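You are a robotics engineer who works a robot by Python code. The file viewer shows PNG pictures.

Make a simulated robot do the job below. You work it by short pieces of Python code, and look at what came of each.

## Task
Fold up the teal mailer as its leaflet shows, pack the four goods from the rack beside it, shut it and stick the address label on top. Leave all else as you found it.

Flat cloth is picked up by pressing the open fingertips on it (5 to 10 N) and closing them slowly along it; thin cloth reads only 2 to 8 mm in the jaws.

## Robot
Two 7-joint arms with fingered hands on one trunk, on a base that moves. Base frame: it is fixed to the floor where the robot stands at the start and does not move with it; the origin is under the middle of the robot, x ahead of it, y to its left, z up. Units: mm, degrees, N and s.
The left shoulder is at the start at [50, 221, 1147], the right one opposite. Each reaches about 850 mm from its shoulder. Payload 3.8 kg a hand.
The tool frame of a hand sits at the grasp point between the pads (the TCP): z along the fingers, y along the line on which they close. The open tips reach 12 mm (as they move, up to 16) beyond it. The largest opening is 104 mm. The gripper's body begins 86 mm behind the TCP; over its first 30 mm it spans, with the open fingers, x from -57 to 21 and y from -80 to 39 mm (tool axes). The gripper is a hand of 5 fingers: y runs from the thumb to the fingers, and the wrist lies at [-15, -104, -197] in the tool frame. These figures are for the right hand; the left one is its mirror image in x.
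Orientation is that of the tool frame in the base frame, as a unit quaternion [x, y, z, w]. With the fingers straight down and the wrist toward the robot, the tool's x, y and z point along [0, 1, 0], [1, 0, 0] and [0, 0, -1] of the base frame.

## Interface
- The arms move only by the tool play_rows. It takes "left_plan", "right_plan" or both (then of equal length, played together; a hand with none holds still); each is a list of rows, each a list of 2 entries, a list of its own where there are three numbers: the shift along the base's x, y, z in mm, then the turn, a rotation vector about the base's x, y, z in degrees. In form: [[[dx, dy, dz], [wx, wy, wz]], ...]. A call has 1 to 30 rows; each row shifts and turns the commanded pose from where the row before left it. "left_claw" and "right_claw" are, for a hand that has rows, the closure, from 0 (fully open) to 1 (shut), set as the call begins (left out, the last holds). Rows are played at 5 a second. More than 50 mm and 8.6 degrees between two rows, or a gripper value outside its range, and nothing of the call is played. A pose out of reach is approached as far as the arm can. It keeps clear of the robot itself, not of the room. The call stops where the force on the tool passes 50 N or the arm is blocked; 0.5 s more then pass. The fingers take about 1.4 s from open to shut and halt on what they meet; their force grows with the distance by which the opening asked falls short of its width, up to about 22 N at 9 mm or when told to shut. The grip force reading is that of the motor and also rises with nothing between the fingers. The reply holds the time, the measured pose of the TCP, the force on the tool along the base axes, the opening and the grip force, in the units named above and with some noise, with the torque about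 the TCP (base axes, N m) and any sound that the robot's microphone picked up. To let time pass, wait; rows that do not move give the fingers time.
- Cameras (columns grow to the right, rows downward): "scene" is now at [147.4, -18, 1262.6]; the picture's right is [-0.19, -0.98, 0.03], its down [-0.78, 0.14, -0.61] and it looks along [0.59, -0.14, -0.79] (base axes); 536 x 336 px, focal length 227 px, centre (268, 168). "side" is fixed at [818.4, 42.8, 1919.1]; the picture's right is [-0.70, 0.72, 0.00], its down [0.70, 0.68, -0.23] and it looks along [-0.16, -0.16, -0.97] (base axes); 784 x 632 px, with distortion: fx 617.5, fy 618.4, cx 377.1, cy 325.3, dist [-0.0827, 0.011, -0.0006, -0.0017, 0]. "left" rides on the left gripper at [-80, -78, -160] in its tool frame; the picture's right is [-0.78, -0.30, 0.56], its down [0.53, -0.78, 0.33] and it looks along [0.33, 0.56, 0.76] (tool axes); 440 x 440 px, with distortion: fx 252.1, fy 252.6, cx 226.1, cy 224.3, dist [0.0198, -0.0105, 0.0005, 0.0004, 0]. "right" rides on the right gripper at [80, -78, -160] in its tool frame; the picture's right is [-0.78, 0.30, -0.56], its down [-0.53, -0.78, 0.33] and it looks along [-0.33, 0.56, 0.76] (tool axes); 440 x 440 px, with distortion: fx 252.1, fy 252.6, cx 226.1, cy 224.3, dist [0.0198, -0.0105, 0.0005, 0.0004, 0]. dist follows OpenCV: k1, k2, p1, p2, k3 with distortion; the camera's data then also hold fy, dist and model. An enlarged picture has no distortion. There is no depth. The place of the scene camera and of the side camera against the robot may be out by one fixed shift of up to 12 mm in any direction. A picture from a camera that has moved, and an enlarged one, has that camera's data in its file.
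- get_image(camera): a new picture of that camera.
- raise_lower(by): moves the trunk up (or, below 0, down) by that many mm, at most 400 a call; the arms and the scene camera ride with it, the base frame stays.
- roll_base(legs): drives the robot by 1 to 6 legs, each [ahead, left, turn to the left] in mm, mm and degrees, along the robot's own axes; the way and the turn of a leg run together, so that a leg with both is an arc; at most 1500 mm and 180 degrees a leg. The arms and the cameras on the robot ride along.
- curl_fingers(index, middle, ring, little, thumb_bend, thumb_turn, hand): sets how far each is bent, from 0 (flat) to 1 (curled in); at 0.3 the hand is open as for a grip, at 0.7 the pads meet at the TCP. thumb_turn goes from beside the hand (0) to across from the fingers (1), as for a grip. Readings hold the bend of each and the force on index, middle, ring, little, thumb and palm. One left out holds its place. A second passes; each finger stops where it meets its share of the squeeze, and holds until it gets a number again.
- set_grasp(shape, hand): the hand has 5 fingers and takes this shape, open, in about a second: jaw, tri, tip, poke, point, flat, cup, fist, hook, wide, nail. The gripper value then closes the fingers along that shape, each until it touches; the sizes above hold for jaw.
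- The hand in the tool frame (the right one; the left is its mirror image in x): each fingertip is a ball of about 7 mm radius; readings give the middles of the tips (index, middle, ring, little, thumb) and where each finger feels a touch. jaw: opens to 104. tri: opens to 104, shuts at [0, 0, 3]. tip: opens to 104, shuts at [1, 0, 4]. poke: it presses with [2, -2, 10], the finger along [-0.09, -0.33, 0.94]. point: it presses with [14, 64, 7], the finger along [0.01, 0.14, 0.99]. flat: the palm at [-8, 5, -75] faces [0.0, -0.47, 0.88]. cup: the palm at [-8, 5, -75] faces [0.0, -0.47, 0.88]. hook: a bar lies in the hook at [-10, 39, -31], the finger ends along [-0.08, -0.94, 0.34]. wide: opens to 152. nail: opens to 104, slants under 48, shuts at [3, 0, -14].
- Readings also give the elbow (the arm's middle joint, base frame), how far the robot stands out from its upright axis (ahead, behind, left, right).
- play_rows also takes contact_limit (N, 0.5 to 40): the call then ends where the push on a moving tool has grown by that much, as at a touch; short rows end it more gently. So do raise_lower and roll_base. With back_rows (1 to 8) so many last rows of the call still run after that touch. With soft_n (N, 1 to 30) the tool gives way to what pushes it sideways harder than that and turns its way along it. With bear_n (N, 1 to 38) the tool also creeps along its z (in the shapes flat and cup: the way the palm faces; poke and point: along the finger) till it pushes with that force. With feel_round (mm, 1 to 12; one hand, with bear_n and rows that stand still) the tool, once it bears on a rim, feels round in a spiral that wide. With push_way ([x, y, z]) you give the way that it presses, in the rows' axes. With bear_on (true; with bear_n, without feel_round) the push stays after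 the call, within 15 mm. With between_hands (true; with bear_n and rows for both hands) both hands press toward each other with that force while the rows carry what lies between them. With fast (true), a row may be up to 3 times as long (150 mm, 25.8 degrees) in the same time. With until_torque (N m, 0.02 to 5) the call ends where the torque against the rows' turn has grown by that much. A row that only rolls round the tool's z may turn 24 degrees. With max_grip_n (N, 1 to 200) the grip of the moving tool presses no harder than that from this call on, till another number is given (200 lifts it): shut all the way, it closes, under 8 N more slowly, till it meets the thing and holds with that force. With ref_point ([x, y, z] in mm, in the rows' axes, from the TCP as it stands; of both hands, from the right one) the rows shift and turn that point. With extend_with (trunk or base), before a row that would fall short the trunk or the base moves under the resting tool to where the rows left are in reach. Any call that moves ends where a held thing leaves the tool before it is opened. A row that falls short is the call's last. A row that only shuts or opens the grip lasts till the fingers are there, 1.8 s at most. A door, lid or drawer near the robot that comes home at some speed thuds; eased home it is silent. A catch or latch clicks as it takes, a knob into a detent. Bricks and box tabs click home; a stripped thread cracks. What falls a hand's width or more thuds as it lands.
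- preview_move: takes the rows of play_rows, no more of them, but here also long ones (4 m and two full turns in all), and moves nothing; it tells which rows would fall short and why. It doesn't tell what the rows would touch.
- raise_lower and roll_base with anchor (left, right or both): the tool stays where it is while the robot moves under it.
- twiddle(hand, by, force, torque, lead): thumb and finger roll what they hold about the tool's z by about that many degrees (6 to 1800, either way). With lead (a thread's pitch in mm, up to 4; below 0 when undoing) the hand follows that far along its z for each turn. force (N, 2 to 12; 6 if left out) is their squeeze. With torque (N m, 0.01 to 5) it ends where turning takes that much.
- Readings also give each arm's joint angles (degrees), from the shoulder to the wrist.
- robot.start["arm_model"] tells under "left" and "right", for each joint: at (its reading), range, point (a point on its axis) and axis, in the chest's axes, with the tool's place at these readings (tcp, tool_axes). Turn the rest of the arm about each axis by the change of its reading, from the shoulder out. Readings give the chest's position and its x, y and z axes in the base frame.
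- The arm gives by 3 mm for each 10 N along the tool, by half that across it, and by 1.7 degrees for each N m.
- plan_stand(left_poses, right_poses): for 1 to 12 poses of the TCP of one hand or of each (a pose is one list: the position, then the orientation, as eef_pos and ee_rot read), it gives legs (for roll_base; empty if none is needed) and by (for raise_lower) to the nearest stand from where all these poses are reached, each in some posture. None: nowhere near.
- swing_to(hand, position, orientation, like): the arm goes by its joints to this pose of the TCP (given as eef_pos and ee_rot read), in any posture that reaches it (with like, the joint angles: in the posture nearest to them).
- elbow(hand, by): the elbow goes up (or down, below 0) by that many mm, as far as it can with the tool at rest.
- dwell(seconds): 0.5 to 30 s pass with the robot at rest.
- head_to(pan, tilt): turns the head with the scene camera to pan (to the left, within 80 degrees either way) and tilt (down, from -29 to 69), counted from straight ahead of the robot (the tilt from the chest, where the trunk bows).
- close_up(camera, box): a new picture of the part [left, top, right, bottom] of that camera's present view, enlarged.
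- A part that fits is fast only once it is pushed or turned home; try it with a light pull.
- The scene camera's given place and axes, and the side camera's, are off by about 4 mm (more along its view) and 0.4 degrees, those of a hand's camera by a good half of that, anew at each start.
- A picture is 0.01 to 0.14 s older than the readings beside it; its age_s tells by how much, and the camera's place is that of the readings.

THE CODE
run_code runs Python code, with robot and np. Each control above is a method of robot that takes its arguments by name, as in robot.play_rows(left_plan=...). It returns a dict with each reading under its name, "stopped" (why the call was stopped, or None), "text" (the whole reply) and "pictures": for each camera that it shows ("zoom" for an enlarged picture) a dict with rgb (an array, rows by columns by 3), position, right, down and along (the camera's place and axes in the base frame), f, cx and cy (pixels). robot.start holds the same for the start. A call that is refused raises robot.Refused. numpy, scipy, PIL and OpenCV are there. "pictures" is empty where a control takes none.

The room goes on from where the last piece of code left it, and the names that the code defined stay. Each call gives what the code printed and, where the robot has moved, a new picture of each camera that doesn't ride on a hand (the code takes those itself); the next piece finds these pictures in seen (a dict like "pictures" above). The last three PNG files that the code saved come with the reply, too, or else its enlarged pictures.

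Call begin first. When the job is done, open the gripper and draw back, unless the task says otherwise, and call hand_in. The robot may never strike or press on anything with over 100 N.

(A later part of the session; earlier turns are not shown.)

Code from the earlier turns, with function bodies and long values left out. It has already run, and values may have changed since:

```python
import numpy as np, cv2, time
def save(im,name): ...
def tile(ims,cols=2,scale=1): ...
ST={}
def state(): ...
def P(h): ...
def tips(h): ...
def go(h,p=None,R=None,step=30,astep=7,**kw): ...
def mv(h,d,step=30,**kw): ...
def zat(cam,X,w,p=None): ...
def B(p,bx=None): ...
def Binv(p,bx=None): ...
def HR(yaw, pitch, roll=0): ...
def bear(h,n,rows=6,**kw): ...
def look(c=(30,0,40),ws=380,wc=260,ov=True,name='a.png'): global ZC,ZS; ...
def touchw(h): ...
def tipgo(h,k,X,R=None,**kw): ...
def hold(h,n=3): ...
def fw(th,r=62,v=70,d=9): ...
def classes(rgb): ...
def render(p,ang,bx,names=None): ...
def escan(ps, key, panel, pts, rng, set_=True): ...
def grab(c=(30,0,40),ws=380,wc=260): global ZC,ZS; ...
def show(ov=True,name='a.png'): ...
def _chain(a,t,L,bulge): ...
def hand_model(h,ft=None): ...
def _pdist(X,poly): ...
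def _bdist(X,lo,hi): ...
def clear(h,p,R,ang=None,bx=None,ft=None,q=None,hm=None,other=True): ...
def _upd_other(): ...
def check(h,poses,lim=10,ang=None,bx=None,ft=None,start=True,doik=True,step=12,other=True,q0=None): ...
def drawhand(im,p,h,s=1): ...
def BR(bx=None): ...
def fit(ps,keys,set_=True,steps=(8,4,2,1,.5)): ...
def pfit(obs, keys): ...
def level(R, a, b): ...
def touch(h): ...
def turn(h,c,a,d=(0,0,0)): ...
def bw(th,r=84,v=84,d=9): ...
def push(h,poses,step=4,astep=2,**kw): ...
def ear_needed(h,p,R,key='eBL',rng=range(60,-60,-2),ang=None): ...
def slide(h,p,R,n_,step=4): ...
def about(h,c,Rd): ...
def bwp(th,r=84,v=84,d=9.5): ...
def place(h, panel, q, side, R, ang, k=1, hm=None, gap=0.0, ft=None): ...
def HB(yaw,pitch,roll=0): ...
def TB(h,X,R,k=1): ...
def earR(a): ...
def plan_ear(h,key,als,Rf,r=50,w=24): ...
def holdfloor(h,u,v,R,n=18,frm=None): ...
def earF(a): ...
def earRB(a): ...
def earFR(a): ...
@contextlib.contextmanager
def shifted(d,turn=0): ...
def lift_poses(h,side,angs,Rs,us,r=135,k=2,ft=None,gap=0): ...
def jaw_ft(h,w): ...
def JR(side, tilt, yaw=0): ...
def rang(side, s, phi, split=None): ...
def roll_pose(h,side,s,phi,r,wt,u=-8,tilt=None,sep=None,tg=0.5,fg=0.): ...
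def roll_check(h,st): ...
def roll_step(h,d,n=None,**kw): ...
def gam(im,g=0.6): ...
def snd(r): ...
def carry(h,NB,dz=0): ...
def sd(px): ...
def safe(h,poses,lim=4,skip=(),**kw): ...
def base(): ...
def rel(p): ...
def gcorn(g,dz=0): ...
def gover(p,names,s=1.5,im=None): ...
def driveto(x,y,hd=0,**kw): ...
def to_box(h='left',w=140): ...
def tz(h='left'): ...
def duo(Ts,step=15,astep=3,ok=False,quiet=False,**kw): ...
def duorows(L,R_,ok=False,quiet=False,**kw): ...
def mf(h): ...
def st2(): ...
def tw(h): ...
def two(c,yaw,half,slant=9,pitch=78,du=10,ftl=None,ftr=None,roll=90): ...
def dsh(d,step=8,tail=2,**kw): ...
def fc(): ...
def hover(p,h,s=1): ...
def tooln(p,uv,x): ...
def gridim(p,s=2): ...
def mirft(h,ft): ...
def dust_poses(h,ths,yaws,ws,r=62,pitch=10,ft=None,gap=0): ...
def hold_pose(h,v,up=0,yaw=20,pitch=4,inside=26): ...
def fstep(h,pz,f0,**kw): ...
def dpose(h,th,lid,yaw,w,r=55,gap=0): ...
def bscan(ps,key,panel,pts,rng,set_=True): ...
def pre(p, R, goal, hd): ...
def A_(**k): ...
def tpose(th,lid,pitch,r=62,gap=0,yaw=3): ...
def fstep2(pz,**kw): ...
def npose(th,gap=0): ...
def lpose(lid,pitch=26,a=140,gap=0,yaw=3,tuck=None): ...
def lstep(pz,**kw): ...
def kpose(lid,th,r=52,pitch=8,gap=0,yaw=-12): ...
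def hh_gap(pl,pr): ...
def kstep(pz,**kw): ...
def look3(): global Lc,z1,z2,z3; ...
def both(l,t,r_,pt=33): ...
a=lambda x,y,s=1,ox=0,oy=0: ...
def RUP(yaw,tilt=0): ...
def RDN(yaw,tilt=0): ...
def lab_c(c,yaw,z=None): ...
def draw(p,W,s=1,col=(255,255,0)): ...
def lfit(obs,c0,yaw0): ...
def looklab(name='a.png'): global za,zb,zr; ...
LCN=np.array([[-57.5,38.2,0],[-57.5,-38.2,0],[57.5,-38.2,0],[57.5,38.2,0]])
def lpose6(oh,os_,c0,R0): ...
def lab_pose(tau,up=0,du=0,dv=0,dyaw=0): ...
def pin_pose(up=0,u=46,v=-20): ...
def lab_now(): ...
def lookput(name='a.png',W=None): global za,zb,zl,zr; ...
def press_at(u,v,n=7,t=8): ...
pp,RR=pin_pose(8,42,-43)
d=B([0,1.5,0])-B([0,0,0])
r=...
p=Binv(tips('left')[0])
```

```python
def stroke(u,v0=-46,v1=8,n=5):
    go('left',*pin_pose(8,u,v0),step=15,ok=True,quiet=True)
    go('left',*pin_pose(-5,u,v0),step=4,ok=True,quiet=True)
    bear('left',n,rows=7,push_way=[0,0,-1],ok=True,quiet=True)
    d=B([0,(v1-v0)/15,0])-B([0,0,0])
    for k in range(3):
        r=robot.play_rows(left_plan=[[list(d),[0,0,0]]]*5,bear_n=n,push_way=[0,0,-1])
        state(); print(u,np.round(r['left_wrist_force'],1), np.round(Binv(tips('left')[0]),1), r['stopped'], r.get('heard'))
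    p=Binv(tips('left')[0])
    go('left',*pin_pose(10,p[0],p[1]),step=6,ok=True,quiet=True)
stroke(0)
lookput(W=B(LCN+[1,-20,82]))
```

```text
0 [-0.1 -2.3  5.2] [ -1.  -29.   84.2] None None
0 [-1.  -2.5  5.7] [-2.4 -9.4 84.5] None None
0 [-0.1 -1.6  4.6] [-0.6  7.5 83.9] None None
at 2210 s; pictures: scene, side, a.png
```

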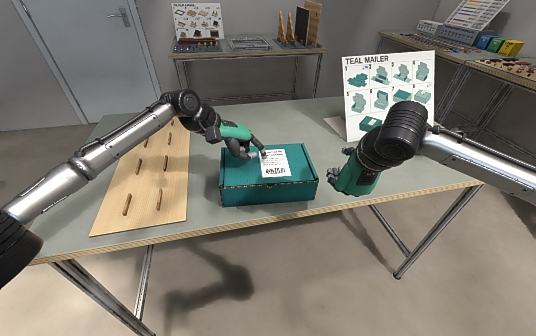

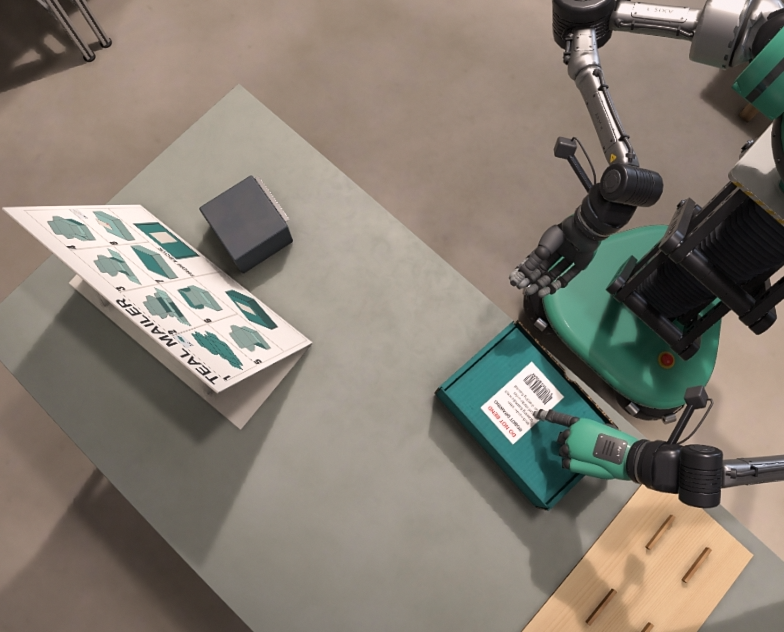

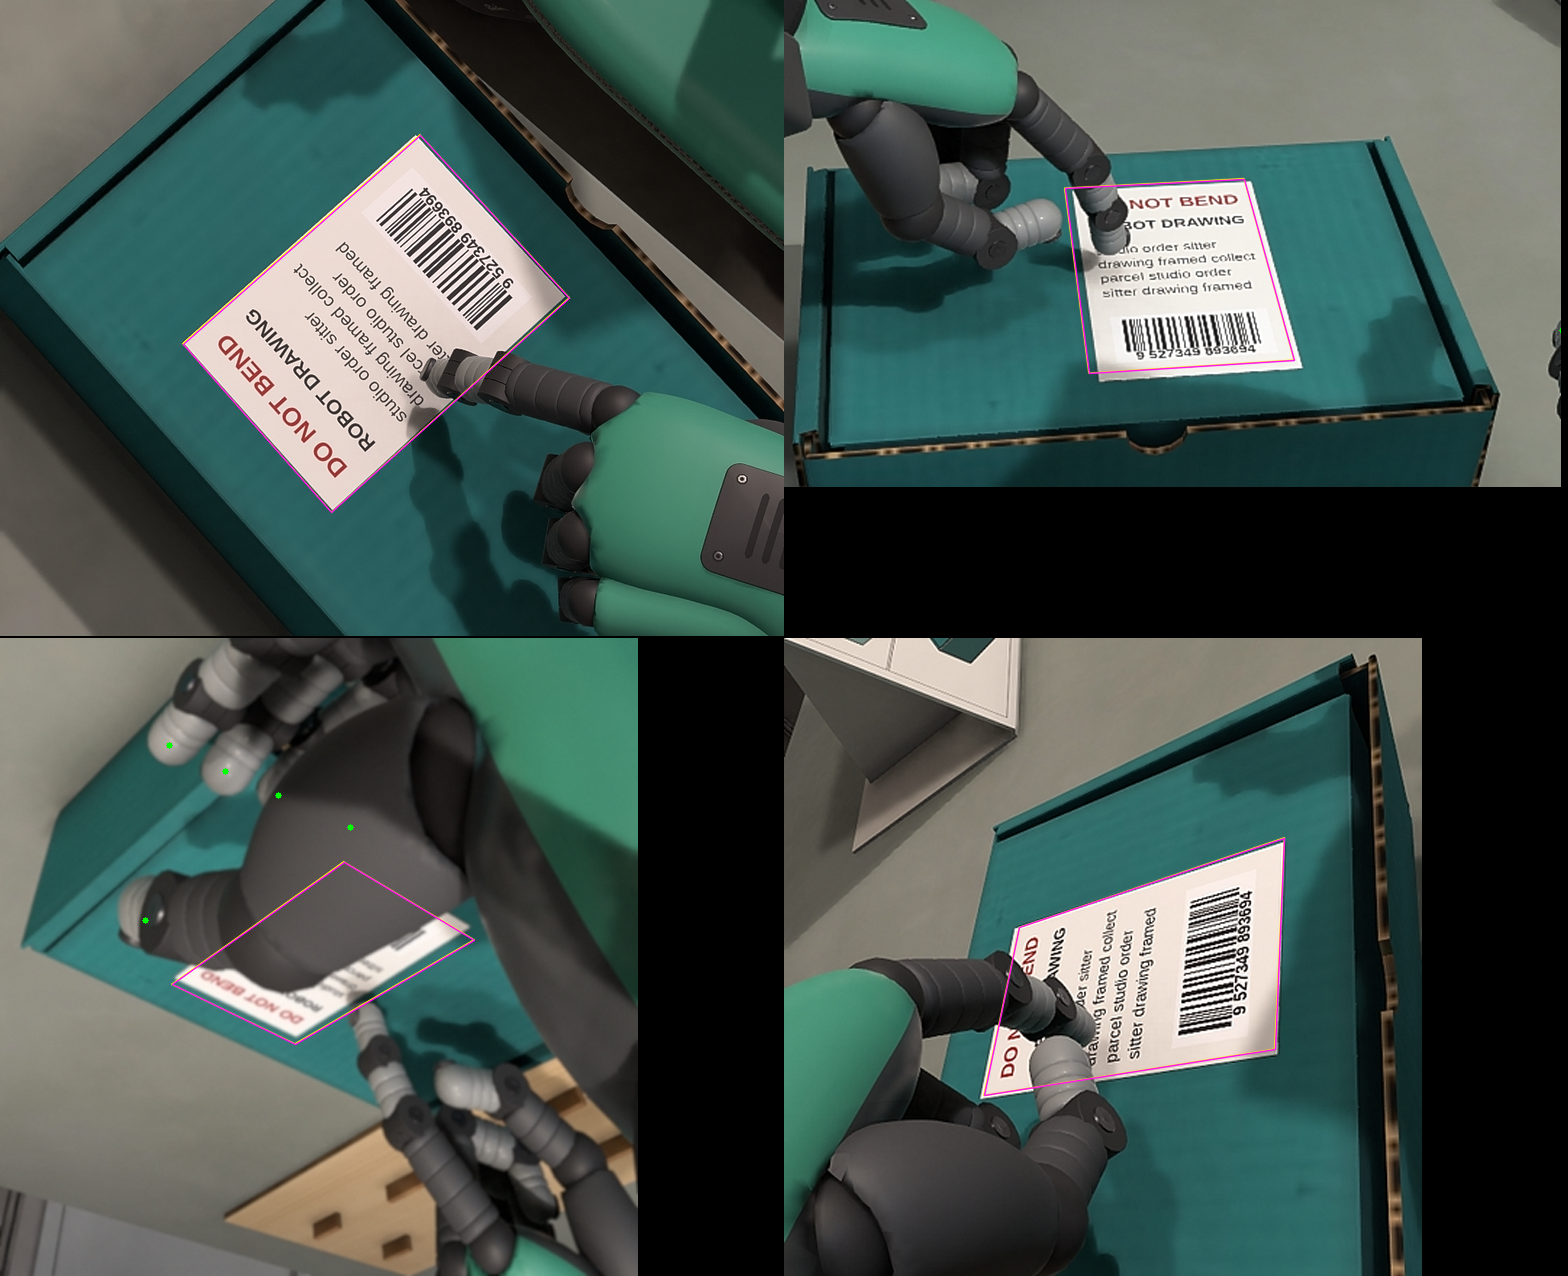

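```python
stroke(42); stroke(-42)
go('left',*pin_pose(90,-10,-10),step=20,ok=True,quiet=True)
r=robot.set_grasp(shape='flat',hand='left'); state()
print(np.round(ST['left_fingertips']), np.round([Binv(t) for t in tips('left')]))
RF=HB(-62,20,0)
pp,RR=TB('left',[0,-25,130],RF,1)
print(np.round(pp), np.round([Binv(pp+RR.apply(t)) for t in ST['left_fingertips']]), np.round(Binv(pp+RR.apply([8,5,-75]))))
lookput(W=B(LCN+[1,-20,82]))
```

```text
42 [-0.2 -2.1  4.1] [ 44.2 -31.8  85.8] None None
42 [-0.7 -3.5  6.2] [ 43.5 -11.4  85.8] None None
42 [-1.3 -1.6  4.9] [43.6  8.4 86.3] None None
-42 [ 0.5 -2.   4.9] [-39.9 -32.2  83.9] None None
-42 [-0.2 -1.4  5.5] [-41.5 -11.8  84.1] None None
-42 [-0.3 -2.2  5.2] [-39.    5.7  81.6] None None
[[-11.  95. -23.]
 [ 12. 107. -19.]
 [ 33.  97. -24.]
 [ 55.  76. -36.]
 [-41.  57. -47.]] [[  5. -34. 208.]
 [ 30. -34. 205.]
 [ 44. -15. 209.]
 [ 54.  14. 219.]
 [-40. -14. 228.]]
[535. 218. 927.] [[-26. -25. 130.]
 [ -0. -25. 130.]
 [ 14.  -5. 131.]
 [ 22.  26. 135.]
 [-73.  -0. 139.]] [-57.  75. 147.]
at 2235 s; pictures: scene, side, a.png
```

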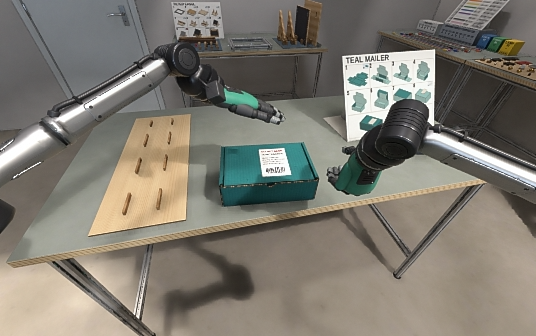

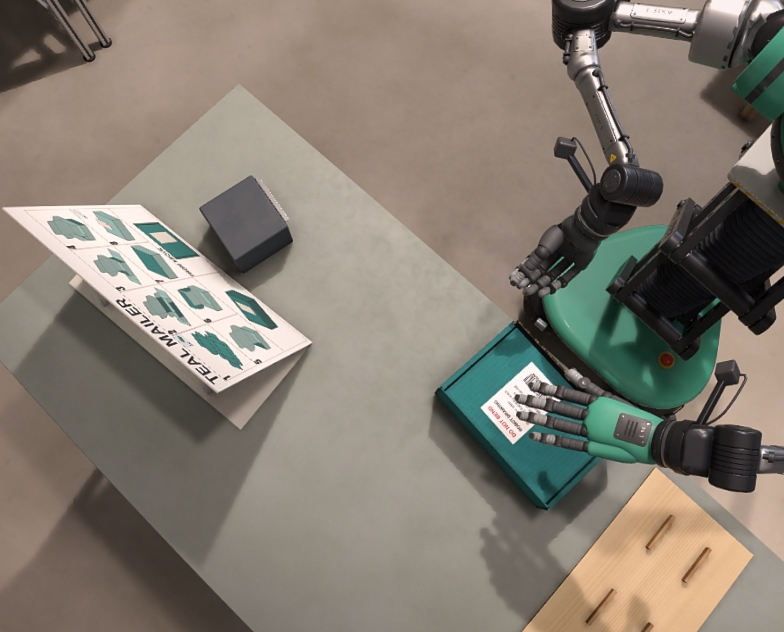

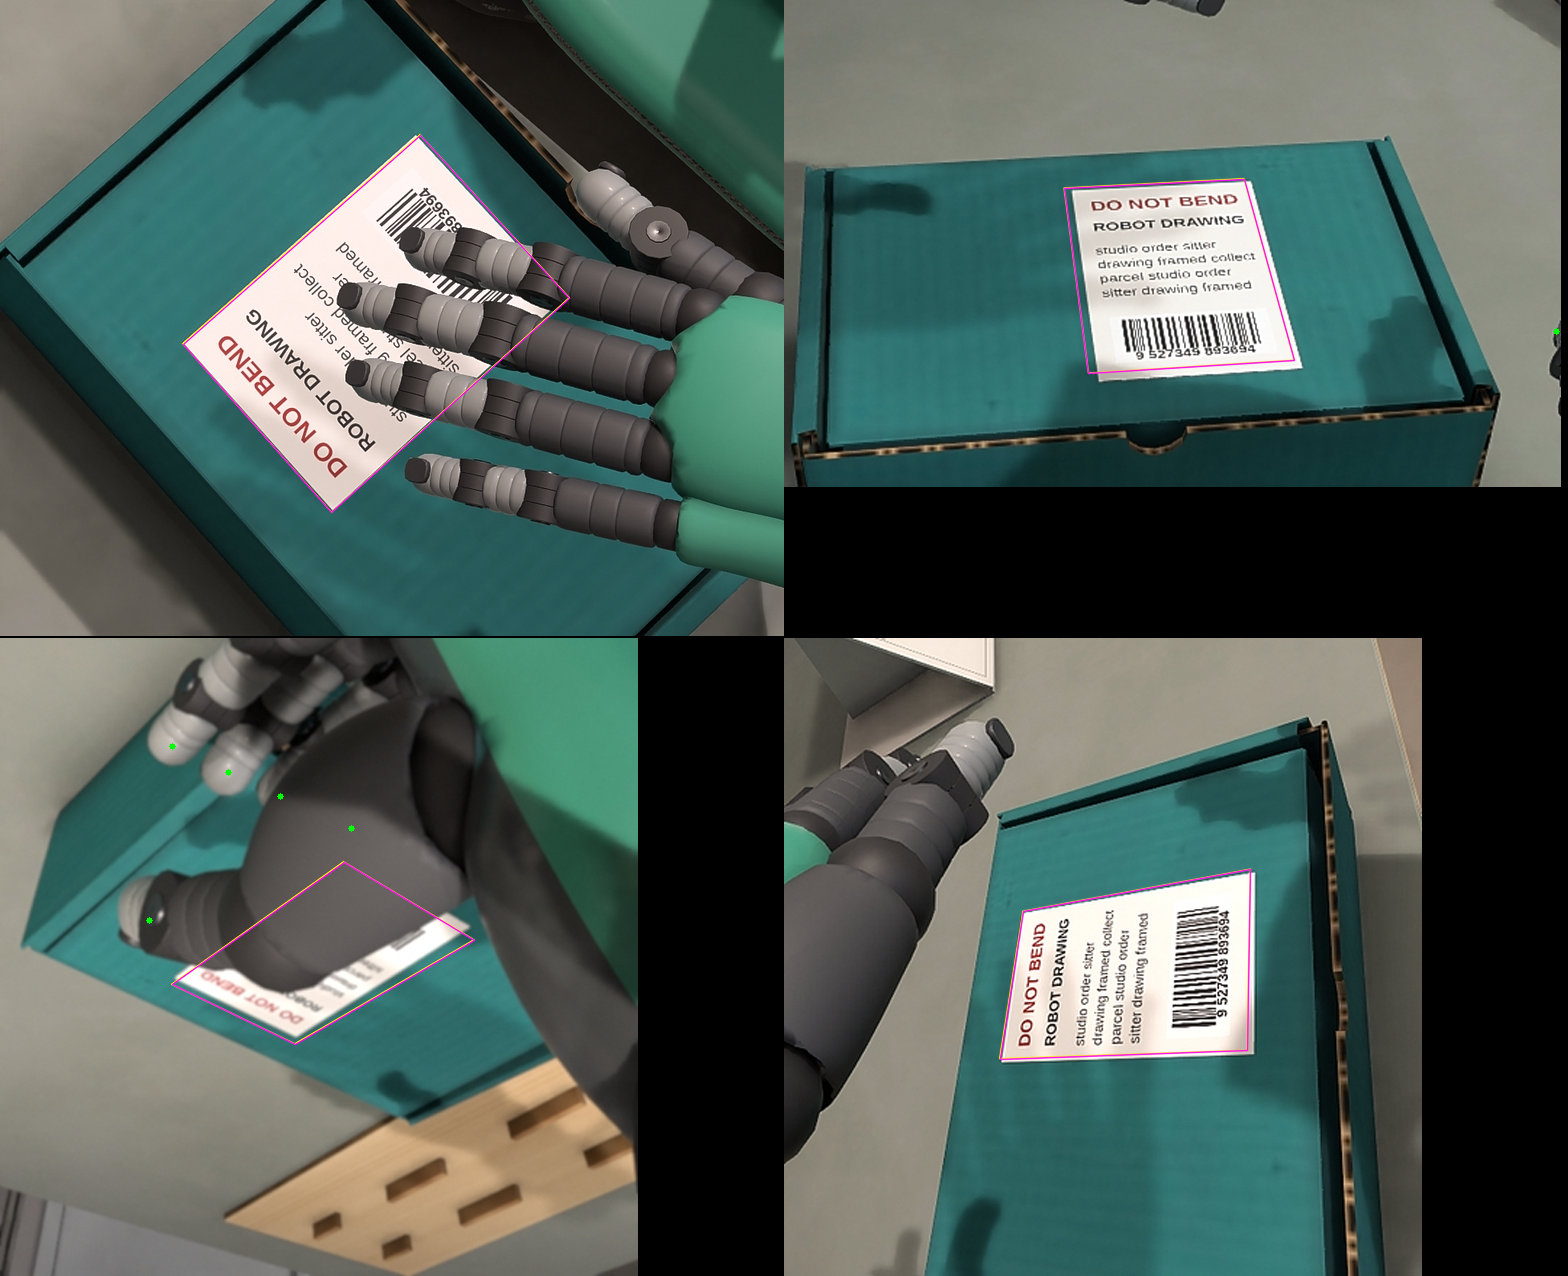

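```python
RF=HB(-62,31,0)
pp,RR=TB('left',[8,-34,100],RF,1)
print(np.round([Binv(pp+RR.apply(t)) for t in ST['left_fingertips']]))
go('left',pp,RR,step=15,astep=3,ok=True)
go('left',*TB('left',[8,-34,91],RF,1),step=3,ok=True)
bear('left',12,rows=14,push_way=[0,0,-1],ok=True)
r=robot.dwell(seconds=1.5); state(); print(mf('left'),ST['left_finger forces'],touch('left'), r.get('heard'))
bear('left',4,rows=10,push_way=[0,0,-1],ok=True)
d=B([0,1.0,0])-B([0,0,0])
for k in range(3):
    r=robot.play_rows(left_plan=[[list(d),[0,0,0]]]*4,bear_n=4,push_way=[0,0,-1])
    state(); print(np.round(r['left_wrist_force'],1), np.round(Binv(tips('left')[1]),1), r['left_finger forces'], r['stopped'])
mv('left',[0,0,70],step=10,ok=True)
lookput(W=B(LCN+[1,-20,82]))
```

```text
[[-18. -34. 102.]
 [  8. -34. 100.]
 [ 22. -15. 103.]
 [ 31.  15. 112.]
 [-64. -12. 119.]]
l p [540.2 214.7 915.7] F [-0.8  0.1 -0.3] w 0.0 ff [0.0, 0.1, 0.0, 0.0, 0.0, 0.1] q [69, 20, -70, 75, 80, -50, -24]
l p [540.  214.5 905.8] F [ 0.   0.3 -0.4] w 0.0 ff [0.0, 0.0, 0.1, 0.1, 0.0, 0.0] q [68, 20, -70, 75, 80, -49, -24]
l p [540.8 213.4 893. ] F [-0.5  1.5 12.9] w 96.0 ff [0.9, 8.7, 2.9, 0.0, 0.0, 0.1] q [65, 20, -69, 74, 81, -45, -28]
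[ 0.   0.  12.8] [0.1, 11.3, 1.4, 0.1, 0.0, 0.0] {'mid': [10.0, -35.0, 81.0], 'ring': [25.0, -15.0, 81.0]} None
l p [540.  213.7 901.2] F [ 2.1 -1.8  6.3] w 96.0 ff [0.0, 5.6, 0.0, 0.0, 0.0, 0.0] q [67, 20, -69, 74, 80, -48, -26]
[ 1.2 -1.9  2.6] [  6.1 -33.2  86. ] [0.0, 2.8, 0.4, 0.0, 0.0, 0.0] None
[-1.  -2.   4.1] [  7.7 -28.4  85.2] [0.1, 3.1, 0.1, 0.0, 0.1, 0.0] None
[-0.8 -1.3  4.1] [  7.  -24.1  86.3] [0.0, 3.7, 0.0, 0.0, 0.0, 0.0] None
l p [541.  226.5 965. ] F [-0.3  0.1 -0.2] w 96.0 ff [0.0, 0.0, 0.0, 0.0, 0.0, 0.0] q [72, 22, -66, 79, 82, -55, -22]
at 2254 s; pictures: scene, side, a.png
```

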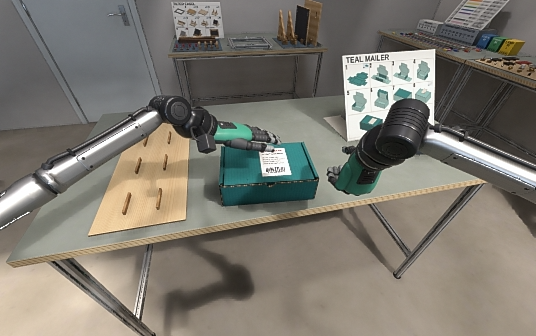

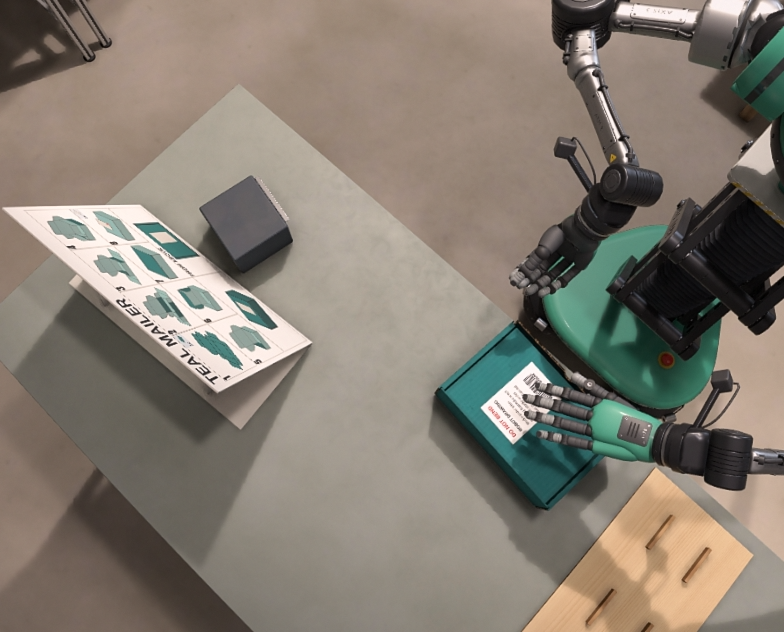

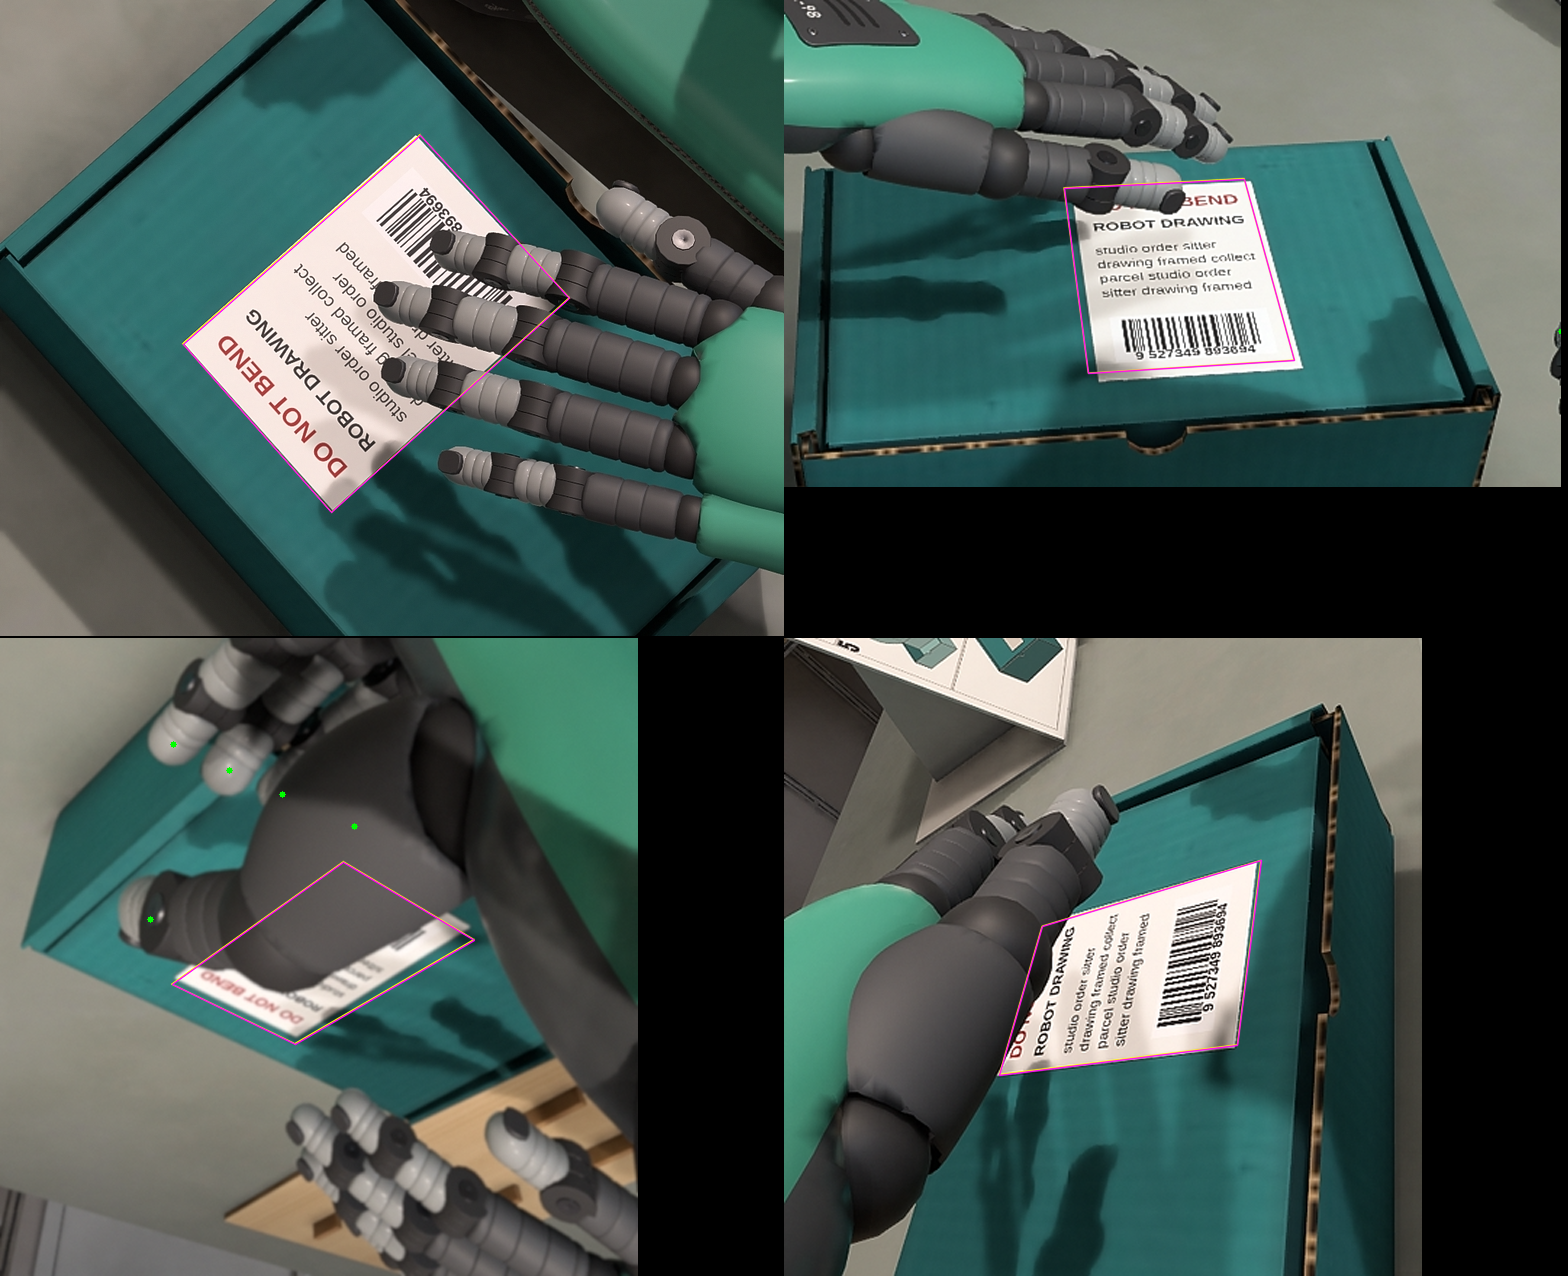

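```python
mv('left',[-40,60,90],step=20,ok=True)
mv('right',[-30,0,50],step=20,ok=True)
for h in ('left','right'):
    r=robot.set_grasp(shape='jaw',hand=h)
r=robot.play_rows(left_plan=[[[0,0,0],[0,0,0]]]*3,right_plan=[[[0,0,0],[0,0,0]]]*3,left_claw=0,right_claw=0,max_grip_n=200)
print(r['stopped'], r['left_grip_width'], r['right_grip_width'])
r=robot.roll_base(legs=[[-220,0,0]]); print(r['stopped'], r['robot x, y, heading'], r.get('heard'))
r=robot.dwell(seconds=5); print(r.get('heard'))
state(); print(P('left'),P('right'))
s0=robot.start['pictures']['side']['rgb']; s1=robot.get_image(camera='side')['pictures']['side']['rgb']
save(np.hstack([s0,s1]),'cmp.png')
save((0.5*s0+0.5*s1).astype(np.uint8),'blend.png')
```

```text
l p [ 501.5  286.1 1055.8] F [0.6 0.  0.5] w 96.0 ff [0.1, 0.0, 0.1, 0.0, 0.0, 0.1] q [76, 35, -61, 95, 87, -64, -15]
r p [ 428.3    3.5 1047.6] F [ 0.5 -0.4 -0.4] w 27.4 ff [0.0, 0.0, 0.0, 0.0, 0.1, 0.1] q [45, 72, -33, 136, 62, -92, -122]
None 103.2 98.0
None [-246.0, 284.6, 0.0] None
None
[ 281.1  284.1 1057.9] [ 206.9    2.1 1048.6]
at 2267 s; pictures: scene, side, cmp.png, blend.png
```

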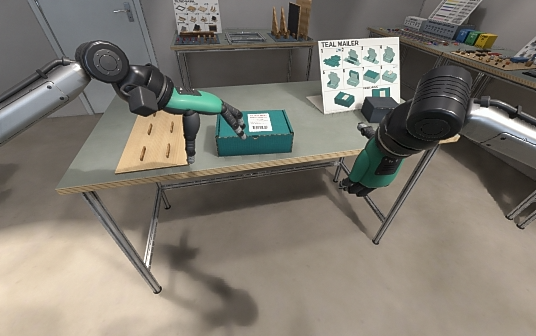

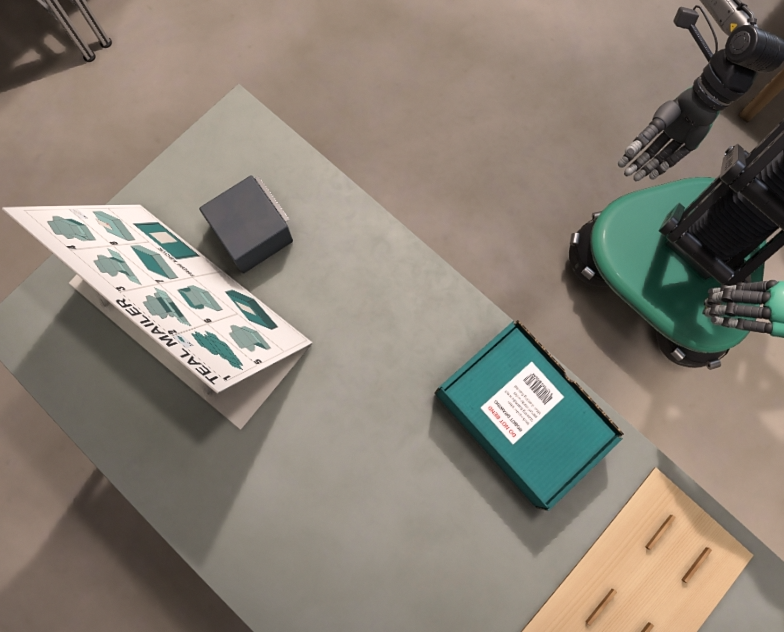

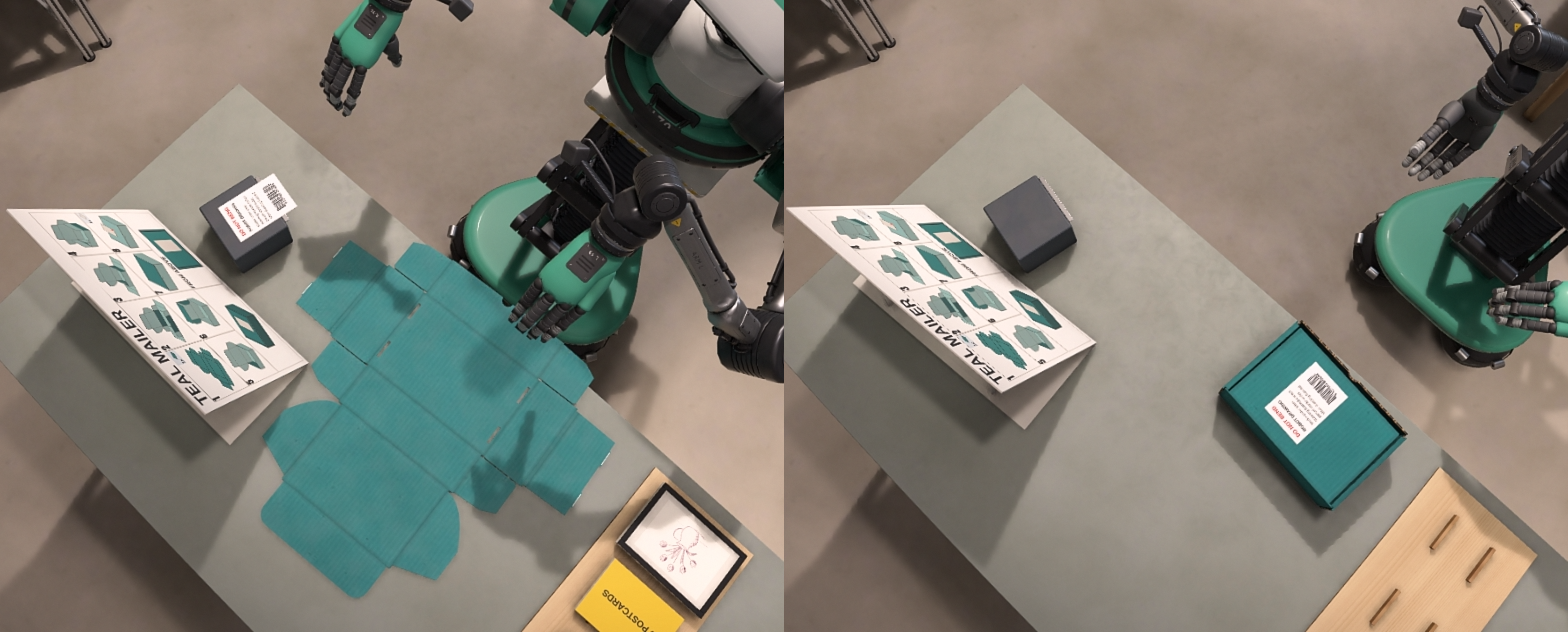

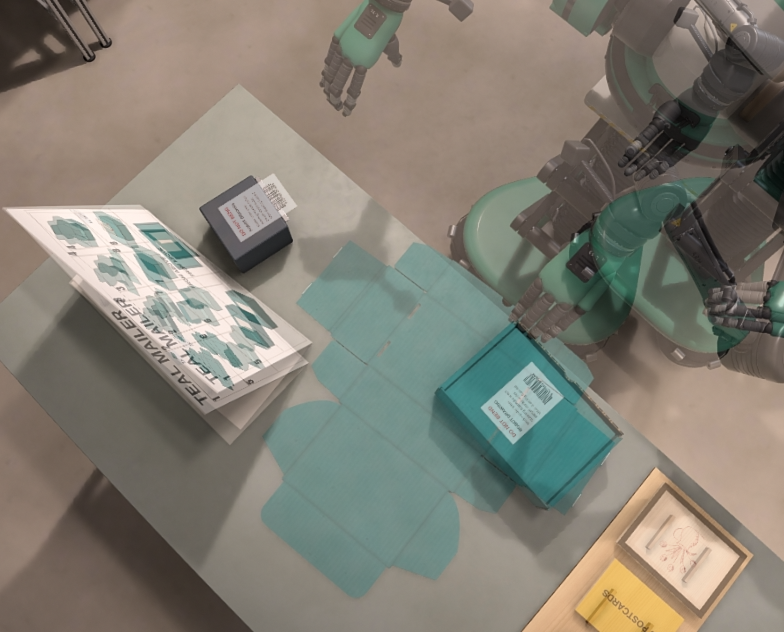

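```python
mv('left',[-20,120,30],step=25,ok=True)
r=robot.dwell(seconds=10); print(r.get('heard'))
c=B([0,0,50])
za=zat('side',c,230); zb=zat('scene',c,100)
zc=robot.close_up(camera='scene',box=[95,95,215,185])['pictures']['zoom']
save(tile([za['rgb'],cv2.resize(zb['rgb'],None,fx=1.45,fy=1.45),cv2.resize(zc['rgb'],None,fx=1.45,fy=1.45)],2),'fin.png')
```

```text
l p [ 259.9  403.8 1088.1] F [ 0.6  0.6 -0.9] w 103.2 ff [0.1, 0.0, 0.0, 0.1, 0.1, 0.0] q [72, 52, -51, 102, 99, -70, -24]
None
at 2279 s; pictures: scene, side, fin.png
```

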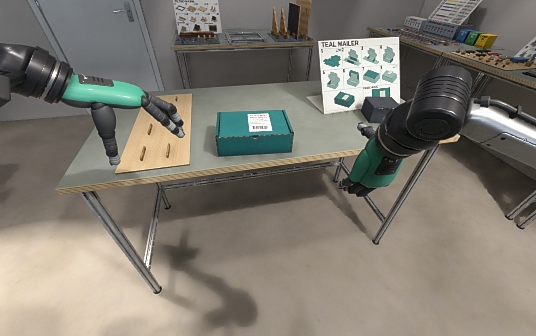

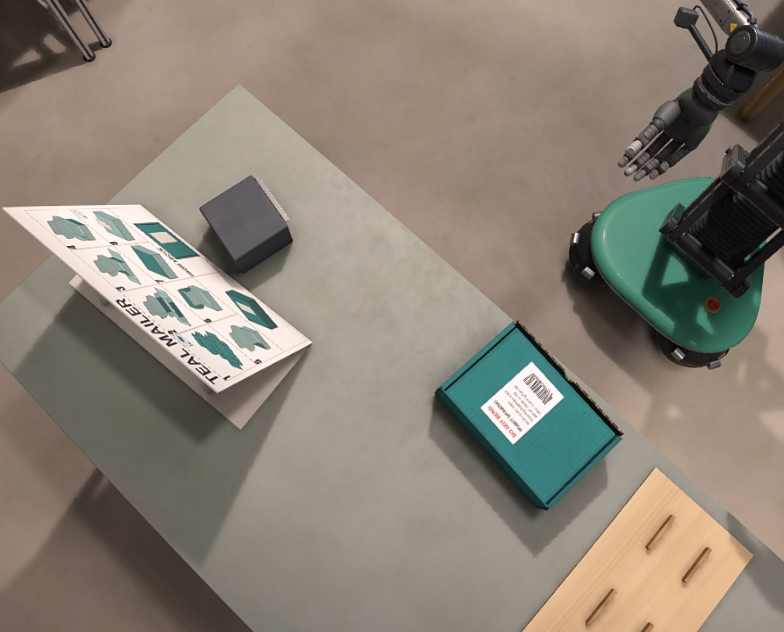

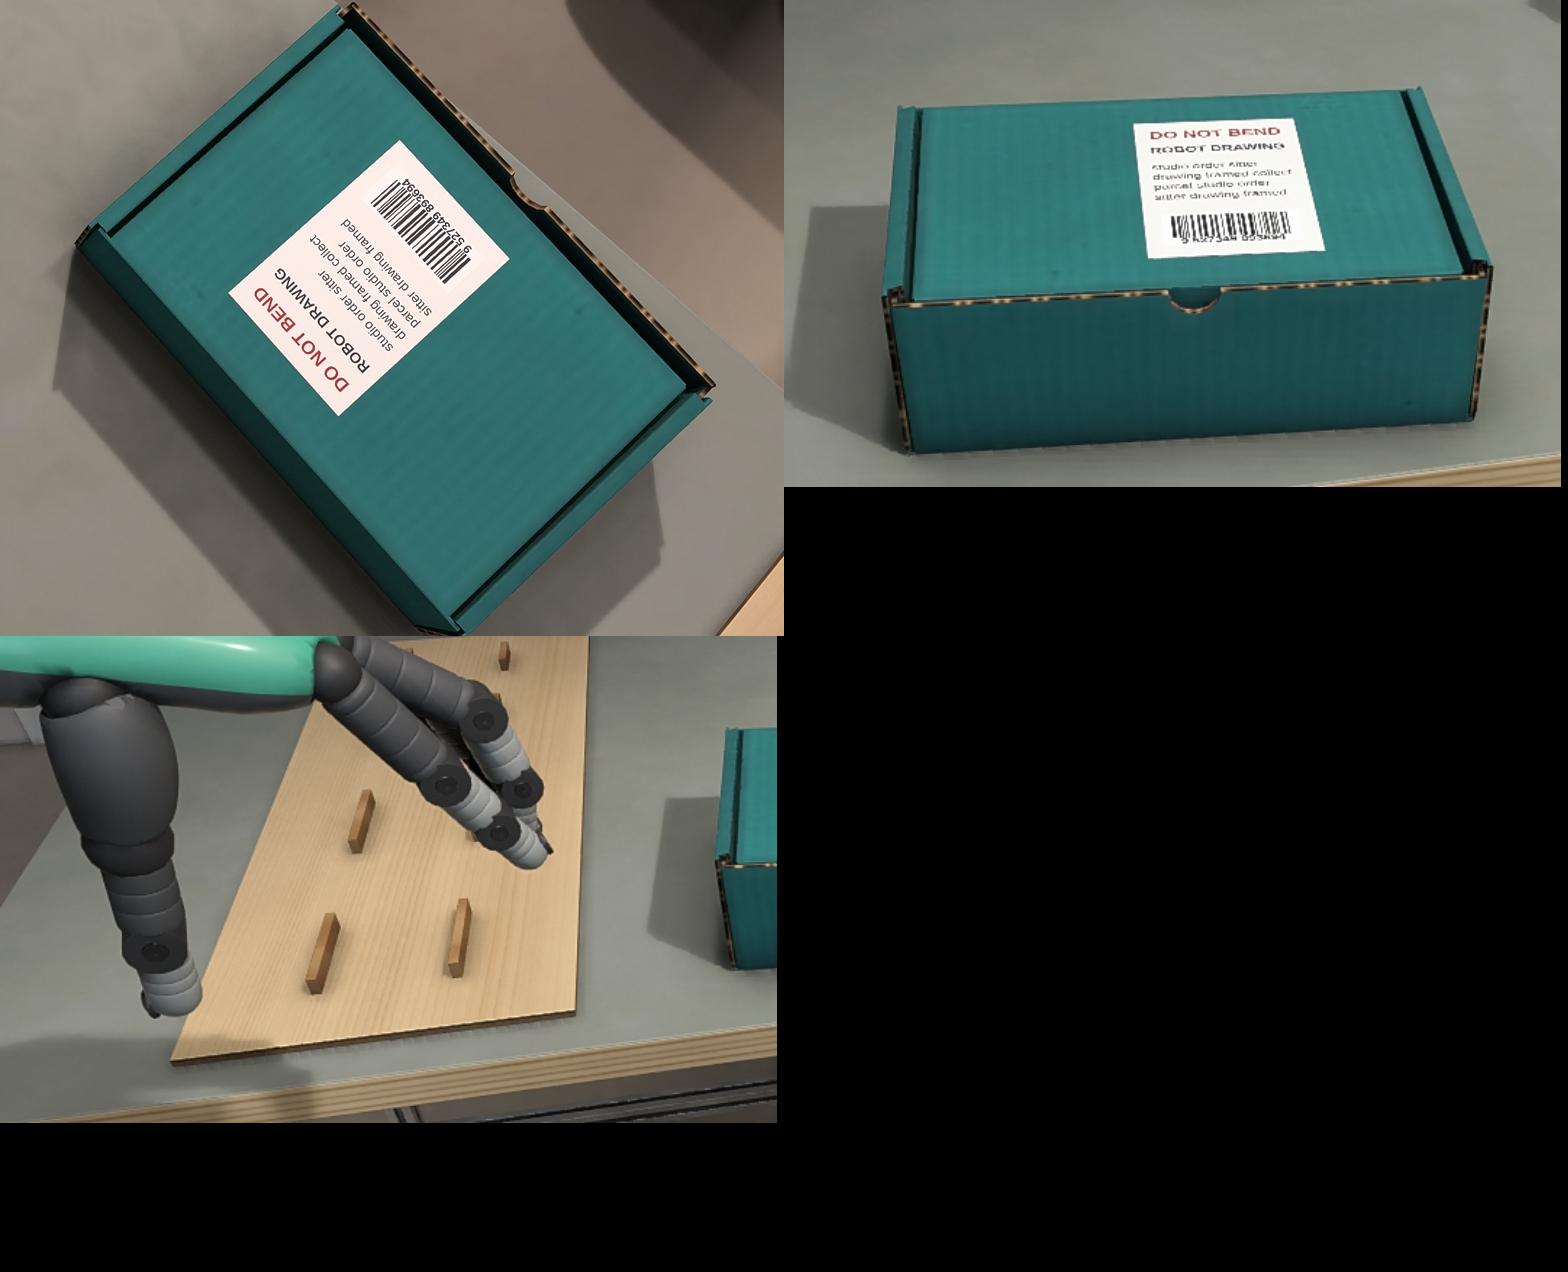

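Request:
hand_in()

```text
Handed in.
```

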